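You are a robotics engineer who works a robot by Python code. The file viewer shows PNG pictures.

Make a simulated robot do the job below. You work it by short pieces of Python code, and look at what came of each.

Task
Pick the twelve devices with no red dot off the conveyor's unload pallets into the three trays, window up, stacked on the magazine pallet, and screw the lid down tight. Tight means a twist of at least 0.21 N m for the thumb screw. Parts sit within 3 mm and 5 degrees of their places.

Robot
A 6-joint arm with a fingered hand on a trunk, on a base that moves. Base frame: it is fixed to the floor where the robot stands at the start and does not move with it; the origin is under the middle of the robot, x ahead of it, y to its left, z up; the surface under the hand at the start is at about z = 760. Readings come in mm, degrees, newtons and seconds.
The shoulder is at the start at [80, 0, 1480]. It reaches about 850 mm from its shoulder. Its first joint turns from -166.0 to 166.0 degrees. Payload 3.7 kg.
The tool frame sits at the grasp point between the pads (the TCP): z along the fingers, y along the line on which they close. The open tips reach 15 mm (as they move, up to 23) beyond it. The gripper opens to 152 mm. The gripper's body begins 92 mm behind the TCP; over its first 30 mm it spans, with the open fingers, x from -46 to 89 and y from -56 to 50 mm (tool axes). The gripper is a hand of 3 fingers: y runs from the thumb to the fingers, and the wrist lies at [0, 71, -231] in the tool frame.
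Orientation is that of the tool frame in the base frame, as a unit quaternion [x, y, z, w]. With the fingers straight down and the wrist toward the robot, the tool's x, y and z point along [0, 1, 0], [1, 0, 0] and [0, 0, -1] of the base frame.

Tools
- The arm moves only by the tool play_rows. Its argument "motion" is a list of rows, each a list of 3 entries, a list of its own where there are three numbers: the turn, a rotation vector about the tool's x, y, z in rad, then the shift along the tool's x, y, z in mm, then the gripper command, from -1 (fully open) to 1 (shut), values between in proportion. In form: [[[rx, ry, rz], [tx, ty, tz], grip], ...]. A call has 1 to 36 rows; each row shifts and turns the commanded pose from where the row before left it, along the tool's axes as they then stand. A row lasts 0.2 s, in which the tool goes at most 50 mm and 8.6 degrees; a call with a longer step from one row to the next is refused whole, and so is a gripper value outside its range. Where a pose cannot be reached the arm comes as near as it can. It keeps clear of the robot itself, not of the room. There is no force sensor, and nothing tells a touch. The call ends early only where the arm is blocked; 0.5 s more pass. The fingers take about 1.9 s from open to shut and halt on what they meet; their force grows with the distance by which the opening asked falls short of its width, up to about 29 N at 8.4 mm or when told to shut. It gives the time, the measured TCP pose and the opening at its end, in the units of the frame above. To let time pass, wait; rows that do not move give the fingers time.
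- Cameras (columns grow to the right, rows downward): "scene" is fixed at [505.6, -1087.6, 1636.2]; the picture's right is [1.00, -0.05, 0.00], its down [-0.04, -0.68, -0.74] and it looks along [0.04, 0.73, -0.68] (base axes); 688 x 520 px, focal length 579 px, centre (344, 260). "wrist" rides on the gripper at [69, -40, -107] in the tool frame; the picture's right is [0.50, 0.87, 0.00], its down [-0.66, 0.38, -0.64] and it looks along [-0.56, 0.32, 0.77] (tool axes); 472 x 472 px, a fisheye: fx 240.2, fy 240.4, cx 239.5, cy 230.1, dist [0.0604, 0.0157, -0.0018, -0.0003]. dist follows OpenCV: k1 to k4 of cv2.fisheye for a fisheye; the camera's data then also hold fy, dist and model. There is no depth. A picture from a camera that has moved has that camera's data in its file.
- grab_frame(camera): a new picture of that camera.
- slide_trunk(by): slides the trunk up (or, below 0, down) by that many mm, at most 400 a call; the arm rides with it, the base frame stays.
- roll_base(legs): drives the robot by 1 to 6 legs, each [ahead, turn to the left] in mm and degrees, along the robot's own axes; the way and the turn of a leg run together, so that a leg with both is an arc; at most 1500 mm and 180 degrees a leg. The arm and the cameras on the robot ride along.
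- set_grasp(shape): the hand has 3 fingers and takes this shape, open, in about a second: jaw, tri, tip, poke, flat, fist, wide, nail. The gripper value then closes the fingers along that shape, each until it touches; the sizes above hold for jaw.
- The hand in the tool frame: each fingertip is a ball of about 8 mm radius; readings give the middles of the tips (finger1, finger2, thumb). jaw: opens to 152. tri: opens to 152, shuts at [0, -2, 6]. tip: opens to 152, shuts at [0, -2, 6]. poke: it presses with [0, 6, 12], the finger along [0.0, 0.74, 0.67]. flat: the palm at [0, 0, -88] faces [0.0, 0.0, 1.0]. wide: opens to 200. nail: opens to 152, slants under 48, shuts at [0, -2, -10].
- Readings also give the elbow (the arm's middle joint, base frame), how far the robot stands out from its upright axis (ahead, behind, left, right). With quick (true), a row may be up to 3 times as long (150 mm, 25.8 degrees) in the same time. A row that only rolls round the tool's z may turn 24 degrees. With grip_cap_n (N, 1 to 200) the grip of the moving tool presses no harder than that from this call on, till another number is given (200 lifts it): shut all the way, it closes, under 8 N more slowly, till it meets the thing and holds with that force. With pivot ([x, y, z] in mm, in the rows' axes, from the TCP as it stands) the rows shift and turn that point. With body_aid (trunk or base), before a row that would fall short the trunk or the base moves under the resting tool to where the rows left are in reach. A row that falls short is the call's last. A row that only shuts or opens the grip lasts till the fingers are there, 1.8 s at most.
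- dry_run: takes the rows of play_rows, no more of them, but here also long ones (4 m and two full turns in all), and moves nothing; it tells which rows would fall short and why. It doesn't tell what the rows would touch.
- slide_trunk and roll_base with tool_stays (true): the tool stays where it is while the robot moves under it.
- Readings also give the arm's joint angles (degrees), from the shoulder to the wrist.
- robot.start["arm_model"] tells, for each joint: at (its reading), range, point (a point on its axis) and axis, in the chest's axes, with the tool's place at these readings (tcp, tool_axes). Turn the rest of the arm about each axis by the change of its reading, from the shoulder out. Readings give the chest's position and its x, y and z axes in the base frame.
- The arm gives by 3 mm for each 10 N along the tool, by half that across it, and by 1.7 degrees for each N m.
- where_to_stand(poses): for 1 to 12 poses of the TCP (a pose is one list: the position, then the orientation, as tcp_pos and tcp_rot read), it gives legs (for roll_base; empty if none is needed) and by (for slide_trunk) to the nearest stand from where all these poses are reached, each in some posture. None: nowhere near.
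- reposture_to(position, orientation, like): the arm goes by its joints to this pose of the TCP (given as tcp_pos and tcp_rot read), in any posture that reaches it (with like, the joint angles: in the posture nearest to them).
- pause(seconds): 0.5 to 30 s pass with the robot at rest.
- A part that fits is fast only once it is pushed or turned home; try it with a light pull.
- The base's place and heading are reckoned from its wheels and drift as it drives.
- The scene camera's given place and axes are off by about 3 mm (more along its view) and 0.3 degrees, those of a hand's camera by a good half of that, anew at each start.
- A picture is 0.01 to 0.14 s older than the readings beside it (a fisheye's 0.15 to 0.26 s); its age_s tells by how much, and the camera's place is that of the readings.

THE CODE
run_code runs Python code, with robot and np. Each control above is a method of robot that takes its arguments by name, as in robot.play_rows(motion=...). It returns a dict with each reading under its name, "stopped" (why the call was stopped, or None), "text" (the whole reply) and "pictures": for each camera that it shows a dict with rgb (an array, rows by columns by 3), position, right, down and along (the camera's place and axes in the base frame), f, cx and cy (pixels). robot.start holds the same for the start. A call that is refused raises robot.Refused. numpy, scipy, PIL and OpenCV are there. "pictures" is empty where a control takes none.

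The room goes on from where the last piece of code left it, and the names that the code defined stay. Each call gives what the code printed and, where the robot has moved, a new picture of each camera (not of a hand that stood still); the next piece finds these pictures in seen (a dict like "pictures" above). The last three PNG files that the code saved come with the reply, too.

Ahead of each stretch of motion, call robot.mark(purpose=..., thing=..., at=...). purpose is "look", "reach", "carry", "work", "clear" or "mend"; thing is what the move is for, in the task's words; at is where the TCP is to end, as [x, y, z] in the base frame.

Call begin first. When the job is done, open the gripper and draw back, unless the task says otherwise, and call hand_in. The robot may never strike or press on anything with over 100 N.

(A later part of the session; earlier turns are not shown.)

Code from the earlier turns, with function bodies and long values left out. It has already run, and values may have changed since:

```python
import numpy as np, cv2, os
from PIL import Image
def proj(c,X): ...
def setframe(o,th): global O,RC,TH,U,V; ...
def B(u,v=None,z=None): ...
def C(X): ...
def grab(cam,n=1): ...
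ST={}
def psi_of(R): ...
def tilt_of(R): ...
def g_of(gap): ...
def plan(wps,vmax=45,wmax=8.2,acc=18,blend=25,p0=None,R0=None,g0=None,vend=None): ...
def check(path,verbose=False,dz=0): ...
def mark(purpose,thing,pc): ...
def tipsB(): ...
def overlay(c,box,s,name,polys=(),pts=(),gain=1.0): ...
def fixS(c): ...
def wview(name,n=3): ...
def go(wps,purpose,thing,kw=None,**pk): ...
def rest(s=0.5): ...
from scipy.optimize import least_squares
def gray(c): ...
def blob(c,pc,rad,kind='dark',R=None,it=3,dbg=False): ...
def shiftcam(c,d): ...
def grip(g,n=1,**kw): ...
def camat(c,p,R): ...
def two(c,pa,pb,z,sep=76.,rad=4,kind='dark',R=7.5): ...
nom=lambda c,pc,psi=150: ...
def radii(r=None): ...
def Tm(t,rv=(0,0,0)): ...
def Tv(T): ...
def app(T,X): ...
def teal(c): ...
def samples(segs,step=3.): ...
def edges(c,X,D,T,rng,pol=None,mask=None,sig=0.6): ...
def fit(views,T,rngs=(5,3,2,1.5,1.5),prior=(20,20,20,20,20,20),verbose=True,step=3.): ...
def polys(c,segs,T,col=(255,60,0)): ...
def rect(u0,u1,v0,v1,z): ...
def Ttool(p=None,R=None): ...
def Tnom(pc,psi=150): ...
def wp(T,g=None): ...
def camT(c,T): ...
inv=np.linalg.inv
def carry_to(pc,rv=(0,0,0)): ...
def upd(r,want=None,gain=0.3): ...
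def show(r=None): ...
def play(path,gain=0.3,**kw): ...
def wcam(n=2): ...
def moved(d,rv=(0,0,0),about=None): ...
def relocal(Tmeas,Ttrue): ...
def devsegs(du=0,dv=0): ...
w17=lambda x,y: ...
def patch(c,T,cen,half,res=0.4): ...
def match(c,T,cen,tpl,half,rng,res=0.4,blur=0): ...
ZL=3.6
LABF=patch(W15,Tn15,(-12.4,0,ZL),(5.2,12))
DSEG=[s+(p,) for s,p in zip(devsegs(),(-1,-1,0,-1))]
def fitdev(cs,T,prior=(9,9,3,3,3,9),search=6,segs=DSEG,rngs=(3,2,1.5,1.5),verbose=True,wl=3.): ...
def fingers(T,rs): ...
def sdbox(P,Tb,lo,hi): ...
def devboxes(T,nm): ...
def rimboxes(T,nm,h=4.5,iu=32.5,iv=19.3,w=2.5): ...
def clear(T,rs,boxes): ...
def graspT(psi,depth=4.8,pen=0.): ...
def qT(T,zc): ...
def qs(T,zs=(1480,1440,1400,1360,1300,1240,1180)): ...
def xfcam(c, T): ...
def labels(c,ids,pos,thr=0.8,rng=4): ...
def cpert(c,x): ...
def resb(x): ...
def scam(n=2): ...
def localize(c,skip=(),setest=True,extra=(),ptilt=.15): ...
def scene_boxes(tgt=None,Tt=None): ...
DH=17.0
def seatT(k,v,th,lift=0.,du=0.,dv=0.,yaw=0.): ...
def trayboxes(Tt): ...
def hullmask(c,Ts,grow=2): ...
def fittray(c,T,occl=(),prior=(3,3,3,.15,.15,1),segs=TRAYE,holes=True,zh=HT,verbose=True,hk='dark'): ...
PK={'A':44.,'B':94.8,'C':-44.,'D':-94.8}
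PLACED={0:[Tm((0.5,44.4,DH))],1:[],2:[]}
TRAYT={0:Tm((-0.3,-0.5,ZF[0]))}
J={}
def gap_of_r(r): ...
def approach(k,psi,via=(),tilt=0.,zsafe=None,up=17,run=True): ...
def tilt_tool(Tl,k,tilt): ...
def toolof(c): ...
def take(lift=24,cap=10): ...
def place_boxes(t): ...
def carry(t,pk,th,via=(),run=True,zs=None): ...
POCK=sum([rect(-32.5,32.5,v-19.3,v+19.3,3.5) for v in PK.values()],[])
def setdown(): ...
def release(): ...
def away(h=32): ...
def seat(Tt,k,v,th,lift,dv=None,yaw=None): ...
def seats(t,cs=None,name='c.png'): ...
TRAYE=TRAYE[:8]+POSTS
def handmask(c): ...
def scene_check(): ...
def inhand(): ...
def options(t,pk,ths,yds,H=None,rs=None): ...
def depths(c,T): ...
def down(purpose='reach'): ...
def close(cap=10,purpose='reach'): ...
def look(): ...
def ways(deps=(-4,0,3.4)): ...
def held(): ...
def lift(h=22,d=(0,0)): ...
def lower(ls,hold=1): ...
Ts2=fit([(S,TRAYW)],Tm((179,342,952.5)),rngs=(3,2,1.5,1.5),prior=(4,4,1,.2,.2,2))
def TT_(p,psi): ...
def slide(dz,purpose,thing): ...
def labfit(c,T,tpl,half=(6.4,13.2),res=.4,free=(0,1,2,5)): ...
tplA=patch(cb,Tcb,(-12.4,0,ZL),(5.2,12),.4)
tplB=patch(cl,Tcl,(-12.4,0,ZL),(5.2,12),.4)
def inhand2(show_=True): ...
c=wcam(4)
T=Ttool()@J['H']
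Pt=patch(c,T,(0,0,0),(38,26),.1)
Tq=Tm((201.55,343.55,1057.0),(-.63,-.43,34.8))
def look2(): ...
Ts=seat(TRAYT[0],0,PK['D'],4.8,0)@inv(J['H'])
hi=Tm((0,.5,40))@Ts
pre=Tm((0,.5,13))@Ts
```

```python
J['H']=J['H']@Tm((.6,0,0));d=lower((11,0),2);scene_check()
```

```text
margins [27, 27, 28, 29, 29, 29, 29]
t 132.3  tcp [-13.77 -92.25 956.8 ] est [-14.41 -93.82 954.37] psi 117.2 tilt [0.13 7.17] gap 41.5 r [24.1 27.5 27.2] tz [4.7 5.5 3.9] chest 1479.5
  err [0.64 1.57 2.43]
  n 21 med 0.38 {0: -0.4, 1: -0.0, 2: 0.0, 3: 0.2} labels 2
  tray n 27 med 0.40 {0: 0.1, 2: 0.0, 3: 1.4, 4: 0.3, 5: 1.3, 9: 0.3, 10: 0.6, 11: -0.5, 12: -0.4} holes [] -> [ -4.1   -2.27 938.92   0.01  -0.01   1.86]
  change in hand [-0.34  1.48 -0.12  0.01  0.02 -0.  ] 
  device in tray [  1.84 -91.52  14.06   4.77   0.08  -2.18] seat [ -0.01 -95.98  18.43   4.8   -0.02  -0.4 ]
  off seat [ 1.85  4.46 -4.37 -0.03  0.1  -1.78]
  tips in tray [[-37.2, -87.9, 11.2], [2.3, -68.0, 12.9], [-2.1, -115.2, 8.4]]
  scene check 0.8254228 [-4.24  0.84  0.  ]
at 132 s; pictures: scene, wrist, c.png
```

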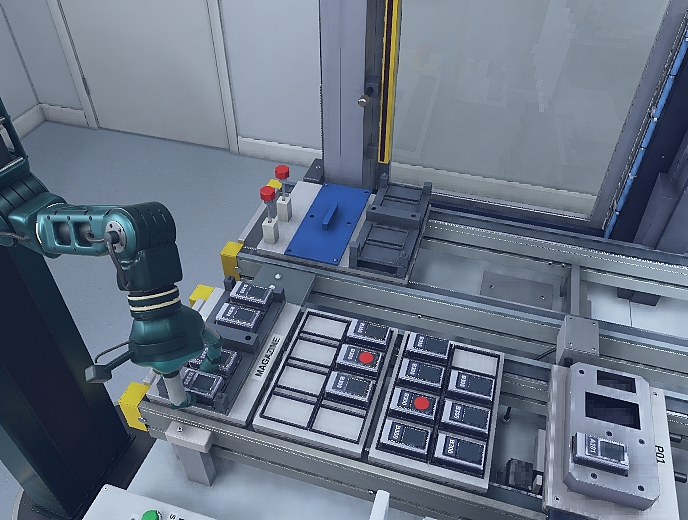

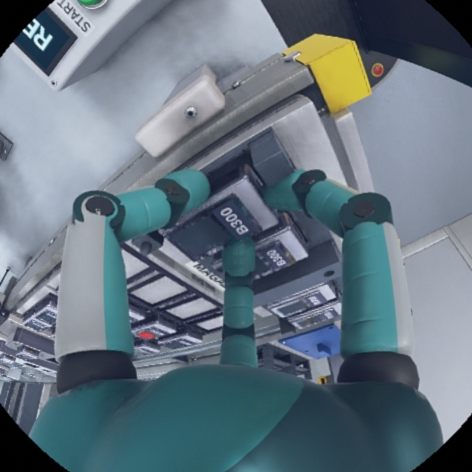

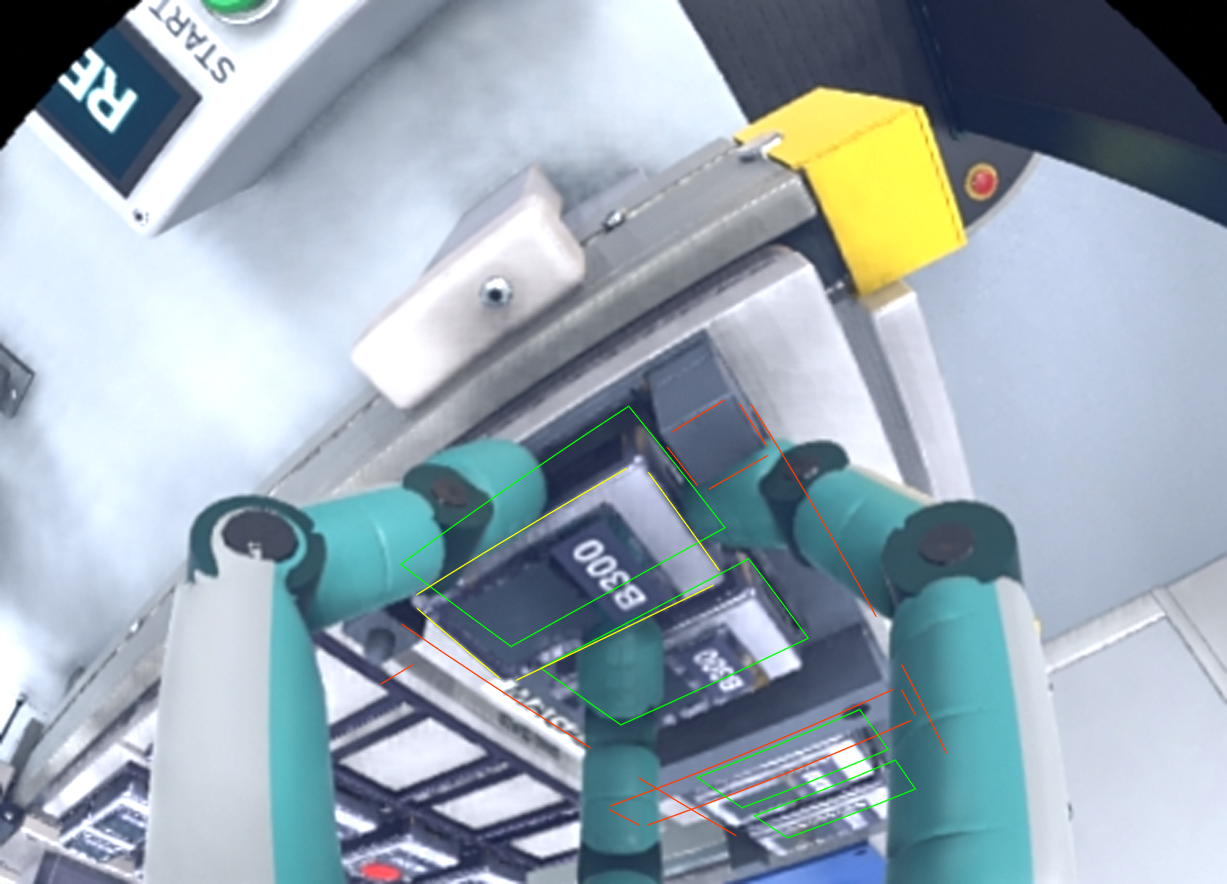

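```python
def wcam_read(off,n=3):
    """wrist picture placed by the robot's own reading minus its free-air offset"""
    c=grab('wrist',n);T=Ttool(ST['pm']-RC@np.array(off,float),ST['Rm']);return camT(c,T),T
print(tilt_of(ST['R']),psi_of(ST['R']))
c,Th=wcam_read((-.5,.6,-.4),4);T0=Tm((.85,.8,934.46),(-.04,.14,.09))
Td=fitdev([c],Th@J['H'],prior=(9,9,1.5,2,1,.5),search=0)
Tt=fittray(c,T0,[Td]+[T0@T for T in PLACED[0]],prior=(2,2,2,.3,.3,.5));rel=inv(Tt)@Td
print('device in tray',Tv(rel),'tips',app(inv(Tt)@Th,np.array(ST['r']['fingertips'])).round(1).tolist())
print('bottom corners',app(rel,np.array([[a*31,b*17.8,-17] for a in(-1,1) for b in(-1,1)])).round(1).tolist())
overlay(c,(130,100,350,300),5.5,'a.png',polys(c,TRAYE,Tt)+polys(c,POCK,Tt,(0,255,0))+polys(c,DSEG,Td,(255,255,0)),gain=1.5)
J['rel']=rel;scene_check();S=scam(4)
overlay(S,(150,345,250,425),12,'b.png',polys(S,DSEG,TRAYT[0]@rel,(255,255,0))+polys(S,POCK,TRAYT[0],(0,255,0)),gain=1.6);
```

```text
[-0.35  7.46] 116.78020682483125
  n 21 med 0.25 {0: -0.4, 1: -0.1, 2: -0.0, 3: 0.3} labels 2
  tray n 29 med 0.21 {0: 0.8, 2: 0.3, 3: 0.1, 4: -0.1, 5: 0.1, 9: -0.0, 10: -1.2, 11: 0.1, 12: -0.1} holes [] -> [  0.27   1.31 934.19  -0.12   0.33   0.48]
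device in tray [  0.47 -94.3   21.87   4.71  -0.4   -0.4 ] tips [[-38.4, -91.5, 18.1], [0.4, -70.4, 20.4], [-2.4, -117.8, 15.9]]
bottom corners [[-30.5, -110.4, 3.3], [-30.3, -74.9, 6.2], [31.5, -110.9, 3.7], [31.7, -75.4, 6.6]]
  scene check 0.8416612 [ 1.16 -0.42  0.  ]
at 132 s; pictures: a.png, b.png
```

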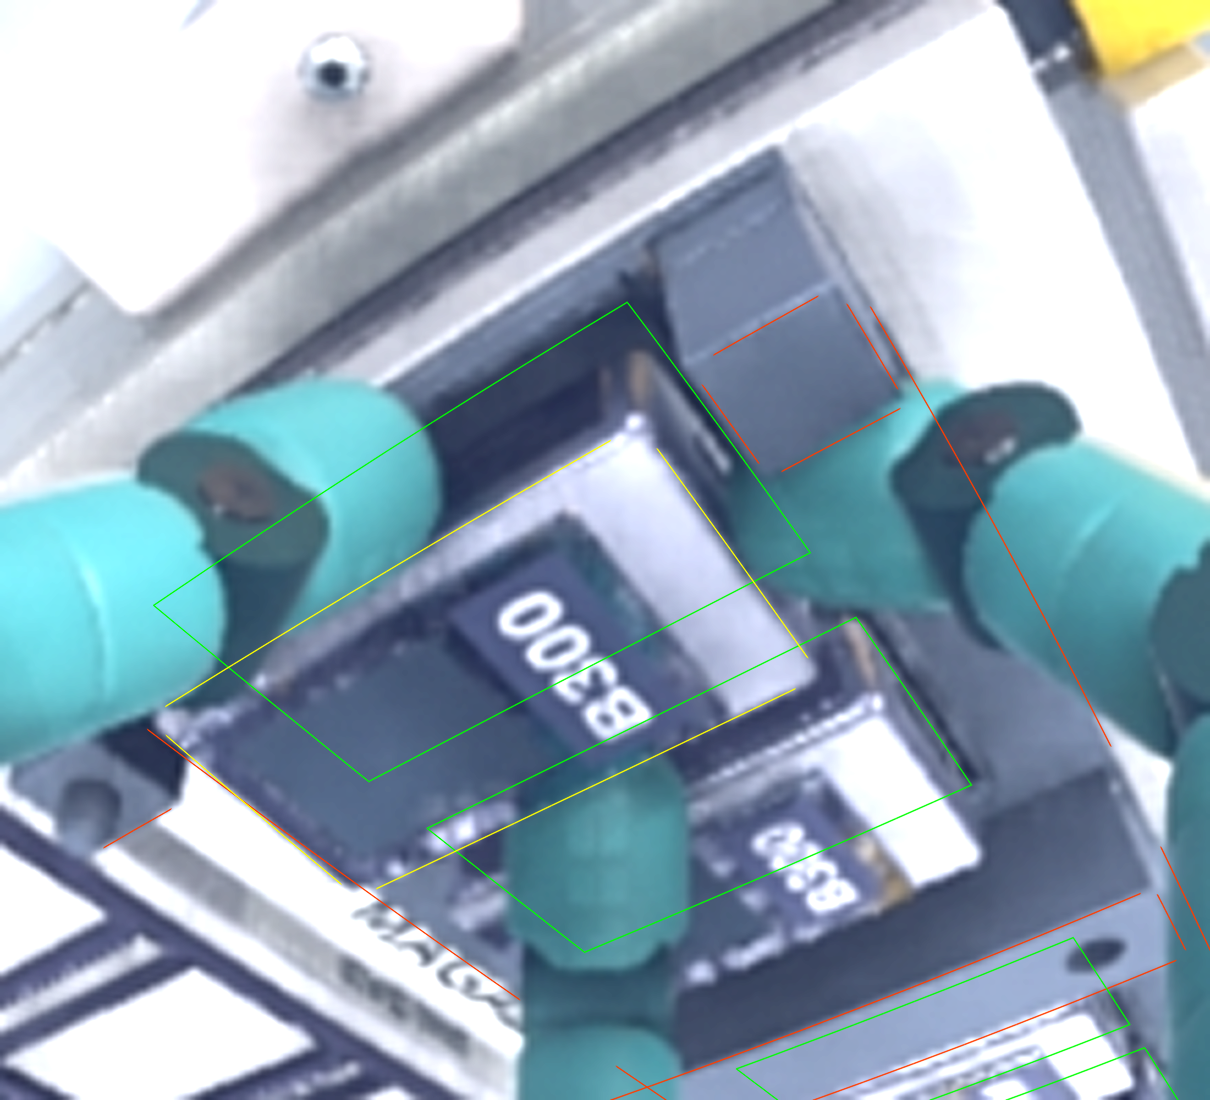

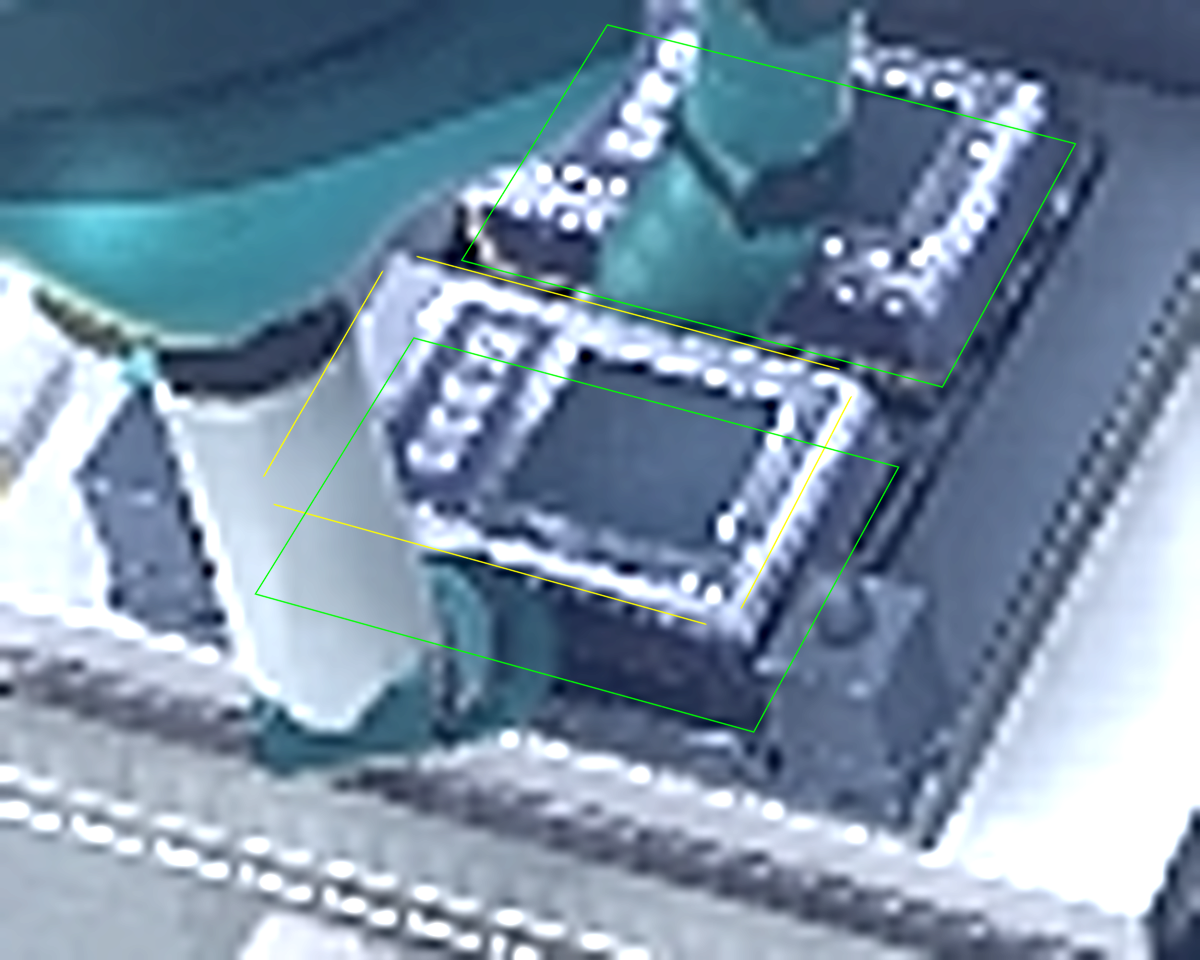

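```python
J['H']=inv(Th)@Td;J['Tt']=Tt
path=plan([wp(moved(np.array([0,0,3.6]))),wp(moved(np.array([-1.3,0,4.])))],vmax=3,acc=3,blend=1,vend=2);path+=[path[-1]]*2
mark('mend','device',C(path[-1][0]));play(path,gain=0)
def look2(hp=(9,9,.5,.7,.4,.2)):
    """device and tray in one wrist picture; the tray fit starts from the robot's own reading"""
    t=J['t'];c=wcam(4);Td=fitdev([c],Ttool()@J['H'],prior=hp,search=0)
    e=RC.T@(ST['pm']-ST['p']);dR=RC.T@ST['R']@ST['Rm'].T@RC;a=C(ST['p']);F=np.eye(4);F[:3,:3]=dR
    T0=Tm(a)@F@Tm(-a)@Tm(-(e-np.array([.2,1.7,-2.3])))@TRAYT[t]
    Tt=fittray(c,T0,[Td]+[T0@T for T in PLACED[t]],prior=(2,2,2,.25,.25,.5));rel=inv(Tt)@Td
    print('  start',Tv(T0),'change in hand',Tv(inv(J['H'])@inv(Ttool())@Td),'\n  device in tray',Tv(rel),'seat',Tv(seat(np.eye(4),t,J['v'],J['th'],0)))
    J['H']=inv(Ttool())@Td;J['Tt']=Tt;J['rel']=rel
    print('  bottom corners',(app(rel,np.array([[a*31,b*17.8,-17] for a in(-1,1) for b in(-1,1)]))-[0,J['v'],0]).round(1).tolist())
    print('  tips in tray',app(inv(J['Tt'])@Ttool(),np.array(ST['r']['fingertips'])).round(1).tolist())
    overlay(c,(100,80,380,320),4,'c.png',polys(c,TRAYE,Tt)+polys(c,POCK,Tt,(0,255,0))+polys(c,DSEG,Td,(255,255,0)),gain=1.4);scene_check()
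look2()
```

```text
t 133.6  tcp [-16.97 -92.25 957.8 ] est [-15.71 -93.82 958.37] psi 117.2 tilt [-0.22  7.39] gap 40.5 r [24.1 27.5 27.2] tz [4.7 5.5 3.9] chest 1479.4
  err [-1.26  1.58 -0.57]
  n 24 med 0.25 {0: -0.3, 1: 0.0, 2: 0.0, 3: 0.2} labels 2
  tray n 33 med 0.13 {0: 0.2, 1: -0.1, 2: 0.3, 3: 0.2, 4: -0.2, 5: 0.3, 6: -0.4, 9: -0.1, 11: -0.7, 12: -0.1} holes [] -> [  0.71   0.76 934.16   0.08   0.24  -0.03]
  start [  1.73  -0.47 934.84   0.07   0.18  -0.4 ] change in hand [-0.06 -0.64  0.14  0.35  0.1  -0.03] 
  device in tray [ -1.61 -95.38  23.32   5.16   0.32  -0.31] seat [ -0.01 -95.98  18.43   4.8   -0.02  -0.4 ]
  bottom corners [[-32.8, -16.6, 5.0], [-32.6, 18.8, 8.2], [29.2, -16.9, 4.6], [29.4, 18.5, 7.8]]
  tips in tray [[-40.5, -92.0, 19.9], [-1.7, -70.9, 21.8], [-4.5, -118.3, 17.2]]
  scene check 0.87873554 [ 1.48 -0.12  0.  ]
at 134 s; pictures: scene, wrist, c.png
```

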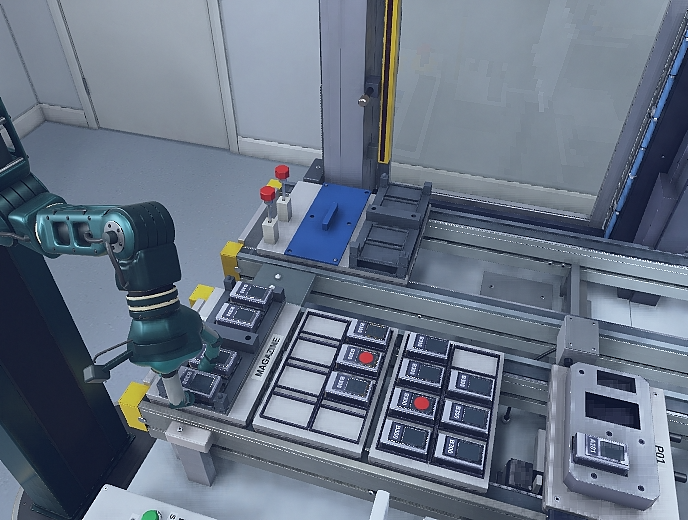

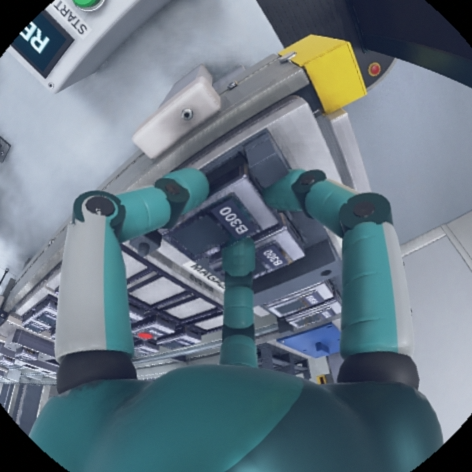

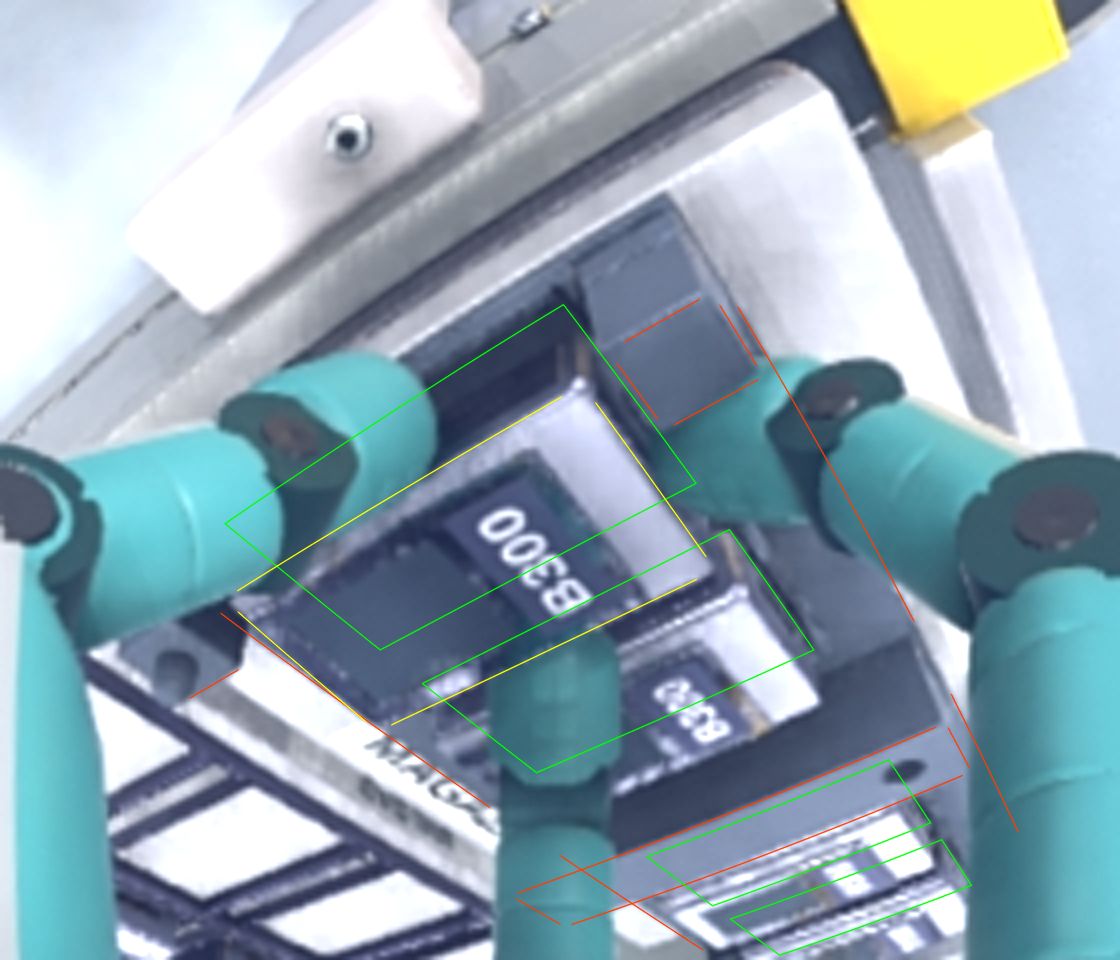

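```python
def tri_dev(n=4,use=True):
    """move the held device along the wrist camera's ray till the fixed camera agrees"""
    t=J['t'];c=wcam(n);S=scam(n);Tt=J['Tt'];W=TRAYT[t]@inv(Tt);Td=Ttool()@J['H']
    L=app(Td,(-12.4,0,ZL));ray=L-C(np.array(c['position']));ray/=np.linalg.norm(ray)
    ps,sc_,d=match(S,W@Td,(-12.4,0,ZL),LABF,(5.2,12),5,blur=0.8)
    f=lambda s:proj(S,B(app(W,L+ray*s[0])+SOF))-ps
    so=least_squares(f,[0.]);s=so.x[0];print('  scene score %.2f'%sc_,d[:2],'along ray %.2f'%s,'left',so.fun)
    for T in PLACED[t]:
        p=proj(c,B(app(Tt@T,(-12.4,0,ZL))))
        if 10<p[0]<462 and 10<p[1]<340:print('  seated',T[1,3],match(c,Tt@T,(-12.4,0,ZL),LABF,(5.2,12),4,blur=0.5)[1:])
    if use and sc_>.7:
        Td=Tm(ray*s)@Td;J['H']=inv(Ttool())@Td;J['rel']=inv(Tt)@Td
        print('  device in tray',Tv(J['rel']),'bottom corners',(app(J['rel'],np.array([[a*31,b*17.8,-17] for a in(-1,1) for b in(-1,1)]))-[0,J['v'],0]).round(1).tolist(),'tips in device',app(inv(J['H']),np.array(ST['r']['fingertips'])).round(1).tolist())
    return s
SOF=np.array([.3,-.3,0])
tri_dev(6,False)
S=scam(8);overlay(S,(150,345,250,425),12,'b.png',polys(S,[((-44.5-7,-101,22),(-44.5+7,-101,22)),((38,-115,22),(52,-115,22)),((38,-115,22),(38,-101,22)),((52,-115,22),(52,-101,22)),((38,-101,22),(52,-101,22)),((-52,-115,22),(-38,-115,22)),((-52,-115,22),(-52,-101,22)),((52,-98,0),(52,-15,0)),((-52,-115,0),(52,-115,0))],TRAYT[0])+polys(S,POCK,TRAYT[0],(0,255,0)),gain=1.6);
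print(POCK[:4])
```

```text
scene score 0.88 [ 1.48 -0.12] along ray 1.56 left [ 0.   -0.06]
  seated 44.4 (np.float32(0.8631135), array([-0.12, -3.34,  0.  ]))
  seated 94.8 (np.float32(0.8277994), array([ 0.07, -2.6 ,  0.  ]))
  seated -44.0 (np.float32(0.91133326), array([-0.27, -0.33,  0.  ]))
[((-32.5, 24.7, 3.5), (32.5, 24.7, 3.5)), ((32.5, 24.7, 3.5), (32.5, 63.3, 3.5)), ((32.5, 63.3, 3.5), (-32.5, 63.3, 3.5)), ((-32.5, 63.3, 3.5), (-32.5, 24.7, 3.5))]
at 134 s; pictures: b.png
```

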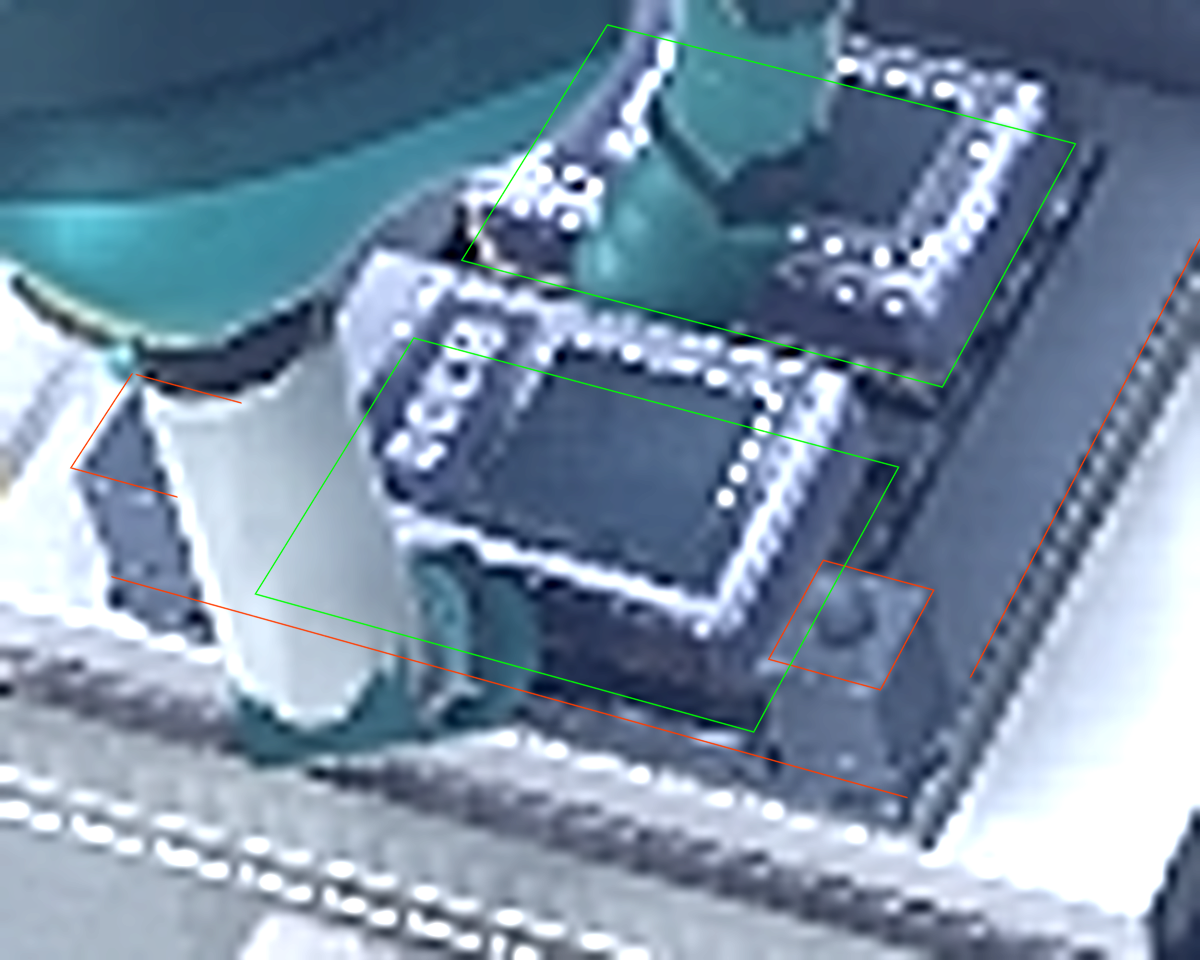

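```python
tri_dev(6,True);J.update(dv=-.5,th=5.0,yaw=-.35)
def lower(ls,hold=2,du=0.):
    t,v,th=J['t'],J['v'],J['th'];Tt=J['Tt'];assert np.abs(Tv(inv(TRAYT[t])@Tt)).max()<4.5
    path=plan([wp(Tm((du,0,0))@seat(Tt,t,v,th,l)@inv(J['H'])) for l in ls],vmax=3.5,acc=3,blend=1.5,vend=2);path+=[path[-1]]*hold
    print('margins',check(path));mark(J.get('purpose','carry'),'device',C(path[-1][0]));play(path,gain=0)
    look2((9,9,.1,.5,.3,.2));d=Tv(J['rel'])-Tv(seat(np.eye(4),t,v,th,0));print('  off seat',d);return d
J['purpose']='mend';d=lower((3.4,0.2),2,du=-.3)
```

```text
scene score 0.88 [ 1.48 -0.12] along ray 1.56 left [ 0.   -0.06]
  seated 44.4 (np.float32(0.8631111), array([-0.13, -3.34,  0.  ]))
  seated 94.8 (np.float32(0.8279582), array([ 0.08, -2.6 ,  0.  ]))
  seated -44.0 (np.float32(0.91123706), array([-0.27, -0.33,  0.  ]))
  device in tray [ -1.05 -94.45  22.2    5.16   0.32  -0.31] bottom corners [[-32.2, -15.7, 3.9], [-32.0, 19.8, 7.1], [29.8, -16.0, 3.5], [30.0, 19.4, 6.7]] tips in device [[-39.4, 2.0, -2.7], [-0.8, 23.5, -2.5], [-3.3, -24.2, -2.8]]
margins [29, 29, 29, 29]
t 134.9  tcp [-14.77 -94.21 957.7 ] est [-15.   -95.2  954.76] psi 117.2 tilt [0.23 7.21] gap 40.2 r [24.1 27.5 25.5] tz [4.7 5.5 4.1] chest 1479.3
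  err [0.23 0.99 2.94]
  n 21 med 0.37 {0: -0.6, 1: -1.4, 2: -0.1, 3: 0.1} labels 2
  tray n 32 med 0.24 {0: -0.6, 2: 0.1, 3: 0.3, 4: -0.0, 5: 0.2, 9: 0.1, 11: 0.4, 12: -0.1} holes [] -> [  0.6    0.09 931.81   0.11   0.28  -0.23]
  start [  0.25   0.14 931.34   0.09   0.3   -0.42] change in hand [-0.11  0.76 -0.06  0.1   0.    0.01] 
  device in tray [ -0.01 -94.4   21.1    5.06  -0.05  -0.15] seat [ -0.01 -95.85  18.49   5.    -0.02  -0.35]
  bottom corners [[-31.0, -15.8, 2.6], [-30.9, 19.7, 5.7], [31.0, -15.9, 2.6], [31.1, 19.5, 5.8]]
  tips in tray [[-39.3, -92.9, 18.5], [-0.6, -71.6, 20.6], [-3.4, -117.1, 16.2]]
  scene check 0.79422927 [-0.42 -0.7   0.  ]
  off seat [ 0.    1.45  2.62  0.06 -0.03  0.2 ]
at 135 s; pictures: scene, wrist, c.png
```

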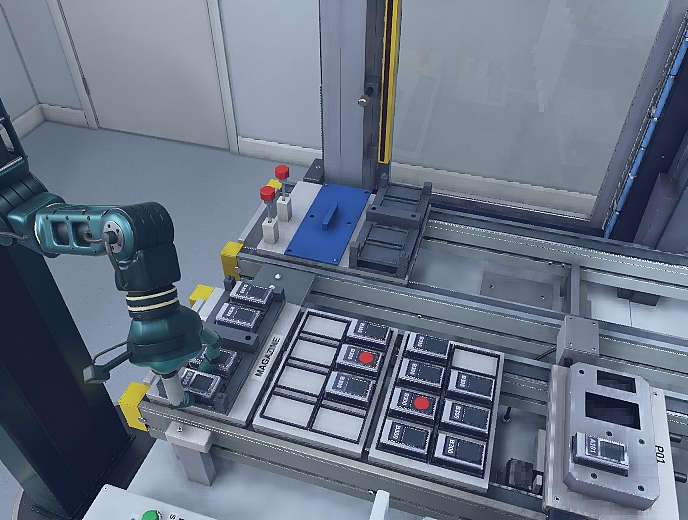

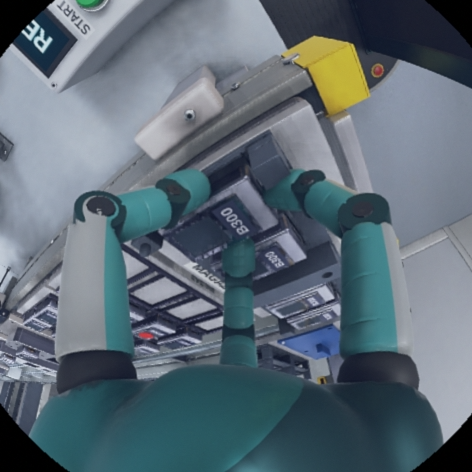

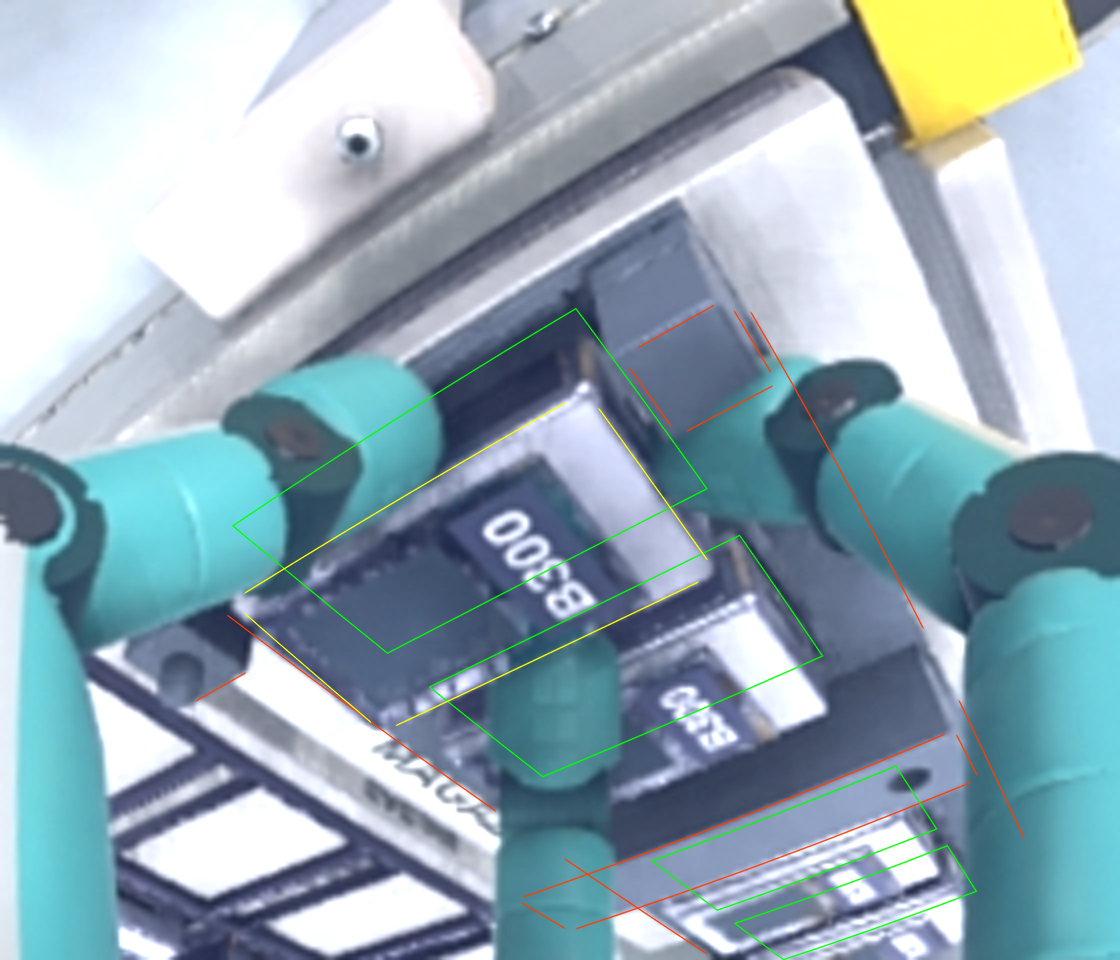

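```python
th_=C(tipsB()[2]);Tn=moved(np.array([0,-1.3,2.0]),(-3.3,0,0),about=th_)
path=plan([wp(moved(np.array([0,-.3,2.6]),(-.8,0,0),about=th_)),wp(Tn)],vmax=6,wmax=1.3,acc=4,blend=1,vend=3);path+=[path[-1]]*2;print(check(path))
mark('mend','device',C(path[-1][0]));play(path,gain=0);J['th']=1.7
look2((9,9,.1,.5,.3,.2));tri_dev(5,False)
```

```text
[29, 29, 29, 29, 29, 29]
t 136.6  tcp [-15.64 -94.74 954.5 ] est [-15.   -96.13 955.49] psi 116.9 tilt [0.16 3.94] gap 40.3 r [24.1 27.5 27.2] tz [4.7 5.5 5. ] chest 1480.4
  err [-0.64  1.39 -0.99]
  n 25 med 0.50 {0: -0.5, 1: -0.3, 2: -0.4, 3: 0.3} labels 2
  tray n 33 med 0.21 {0: -0.0, 2: 0.2, 3: 0.2, 4: 0.0, 5: 0.2, 9: 0.1, 11: -0.3, 12: 0.0} holes [] -> [  0.71   0.31 933.93   0.12   0.35   0.01]
  start [  0.98  -0.25 935.27   0.08   0.2   -0.31] change in hand [ 0.35 -0.5   0.02  0.38 -0.02  0.03] 
  device in tray [ -0.18 -96.18  19.69   2.13  -0.16  -0.37] seat [ -0.   -94.81  17.52   1.7   -0.01  -0.35]
  bottom corners [[-31.2, -18.3, 2.0], [-31.0, 17.2, 3.3], [30.8, -18.7, 2.1], [31.0, 16.8, 3.4]]
  tips in tray [[-39.8, -94.1, 17.0], [-1.0, -72.9, 17.8], [-3.7, -120.4, 15.1]]
  scene check 0.85994315 [ 0.38 -0.51  0.  ]
  scene score 0.86 [ 0.38 -0.51] along ray 0.00 left [ 0.02 -0.14]
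  seated 44.4 (np.float32(0.88004196), array([ 0.07, -3.07,  0.  ]))
  seated 94.8 (np.float32(0.82747805), array([ 0.33, -2.32,  0.  ]))
  seated -44.0 (np.float32(0.9216991), array([-0.24, -0.13,  0.  ]))
at 137 s; pictures: scene, wrist, c.png
```

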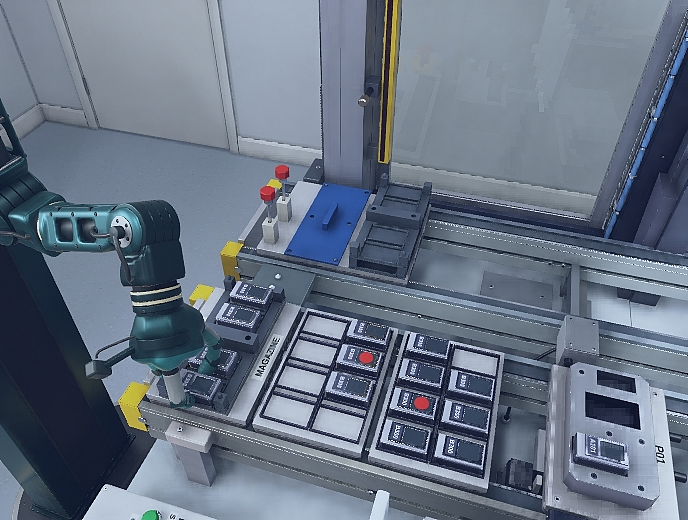

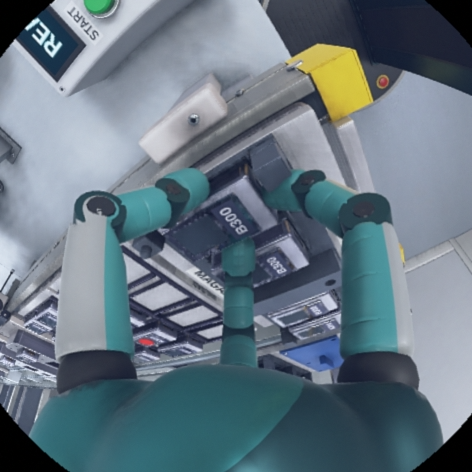

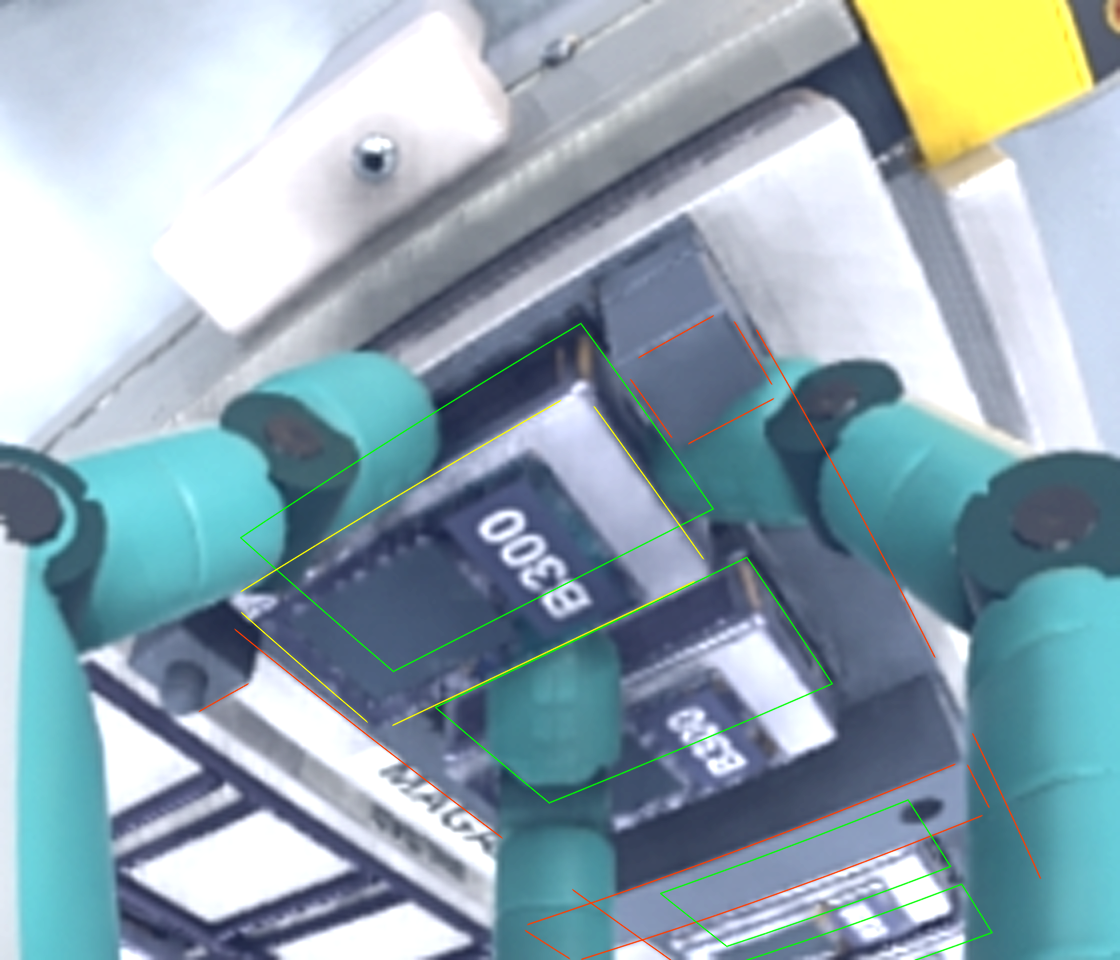

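```python
def release(gap=None):
    g0=ST['r']['finger_gap'];gap=gap or g0+8
    mark('clear','device',C(ST['p']));grip(g_of(gap),2)
    r=radii()[0];free=(gap+16)/2;print('  free radius %.1f'%free,'short by',(free-r).round(1))
    c=wcam(3);Td=fitdev([c],J['Tt']@Tm((0,J['v'],DH)),prior=(9,9,.05,.05,.05,3),search=3)
    Tt=fittray(c,J['Tt'],[Td]+[J['Tt']@T for T in PLACED[J['t']]],prior=(2,2,2,.25,.25,.5),verbose=False)
    Td=fitdev([c],Tt@Tm((0,J['v'],DH)),prior=(9,9,.05,.05,.05,3),search=3,verbose=False);J['rel']=inv(Tt)@Td
    print('  if flat',Tv(J['rel']));scene_check()
    overlay(c,(100,80,380,320),4,'c.png',polys(c,TRAYE,Tt)+polys(c,DSEG,Td,(255,255,0)),gain=1.4)
    return free-r
release(48)
```

```text
t 138.3  tcp [-14.83 -94.02 954.9 ] est [-15.   -96.13 955.49] psi 116.9 tilt [0.22 4.09] gap 48.2 r [26.4 30.1 29.6] tz [5.6 4.2 4.8] chest 1480.4
  free radius 32.0 short by [5.6 1.9 2.4]
  n 32 med 0.44 {0: -0.5, 1: -0.8, 2: -0.1, 3: 0.4} labels 2
  if flat [  0.86 -96.73  17.     0.    -0.     0.1 ]
  scene check 0.8745241 [ 0.32 -0.29  0.  ]
at 138 s; pictures: scene, wrist, c.png
```

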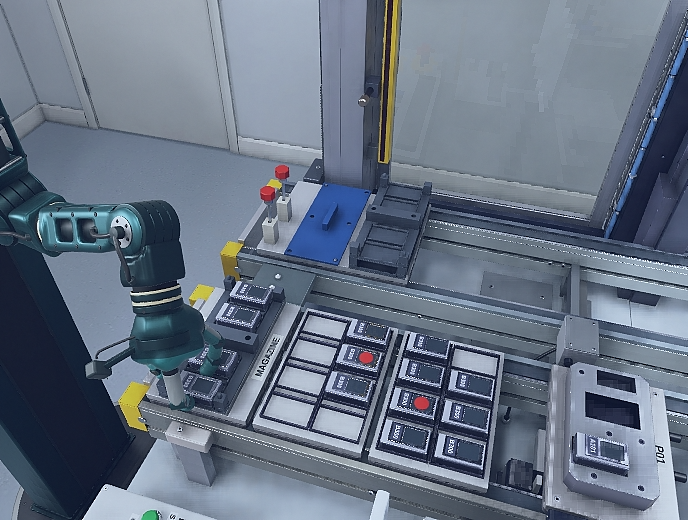

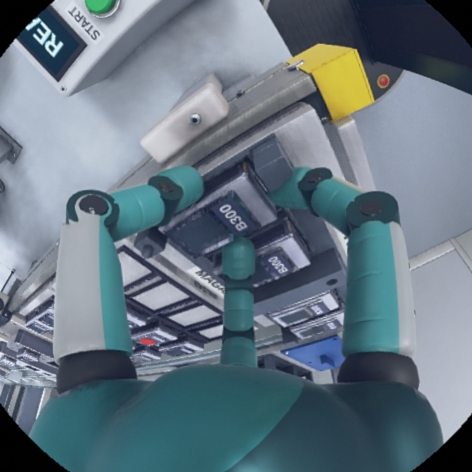

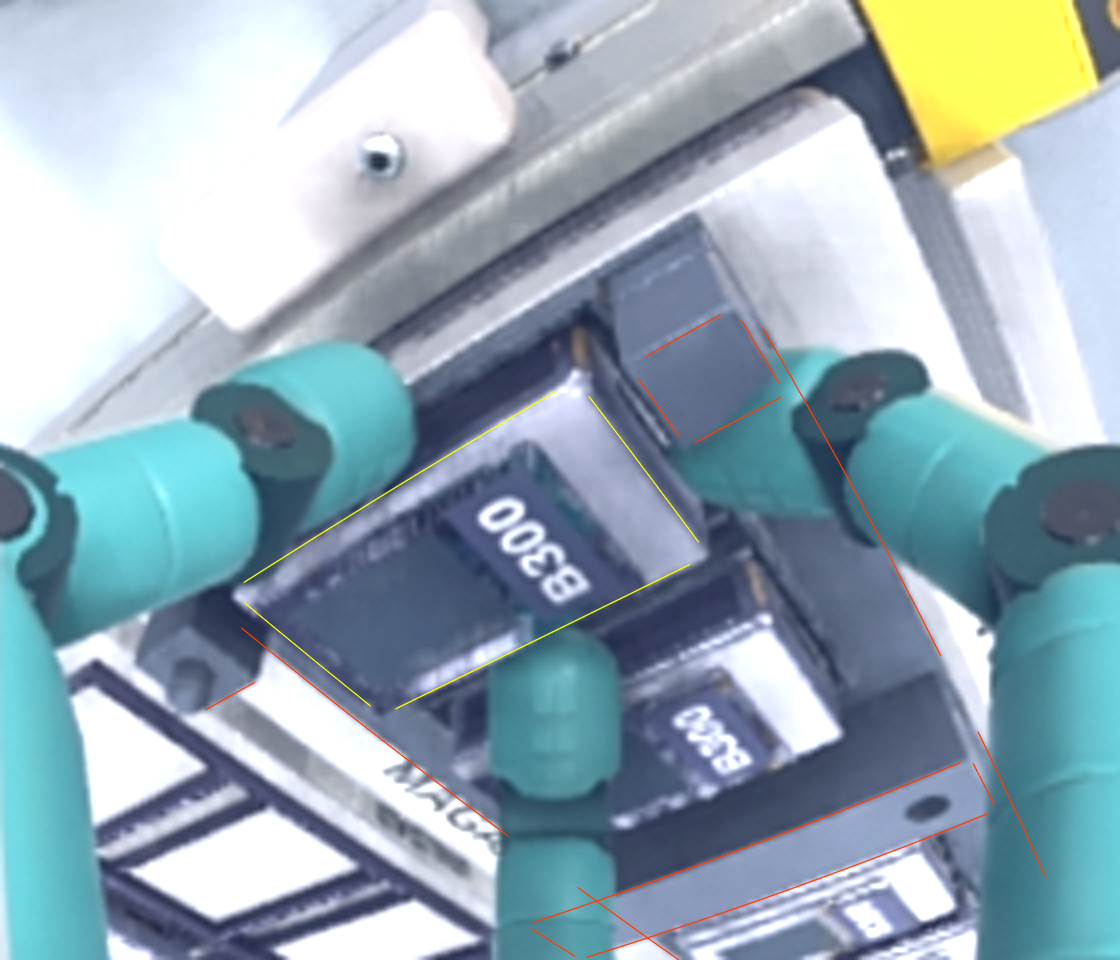

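```python
PLACED[0].append(Tm((0.5,-96.3,DH)));J['purpose']='carry'
def away(h=32,gap=54):
    s=np.sign(J['v']);return [wp(moved(np.array([0,0,5.])),g_of(gap)),wp(moved(np.array([2,0,h]),(s*J['th']*.5,0,0)))]
Tsup=Ts2.copy();Tsup[:2,3]=(180.6,343.1)
go(away(36,55)+[((90,120,1040),135,None),((182,335.5,1066),150,g_of(50))],'reach','tray',vmax=48,acc=7,blend=30,vend=10,kw=dict(gain=0))
seats(0)
```

```text
margins [28, 26, 22, 20, 17, 15, 13, 11, 11, 12, 14, 17, 20, 24, 27, 31, 33]
t 142.3  tcp [ 178.19  336.99 1065.1 ] est [ 182.   335.5 1066. ] psi 150.1 tilt [-0.09 -0.07] gap 51.0 r [33.7 33.8 32.7] tz [6.  6.6 5.1] chest 1480.4
  err [-3.81  1.49 -0.9 ]
  pocket   44.4 scene score 0.92 off [ 0.25 -1.76]
  pocket   94.8 scene score 0.92 off [ 0.34 -0.03]
  pocket  -44.0 scene score 0.94 off [ 0.44 -0.33]
  pocket  -96.3 scene score 0.93 off [ 0.35 -0.18]
at 142 s; pictures: scene, wrist, c.png
```

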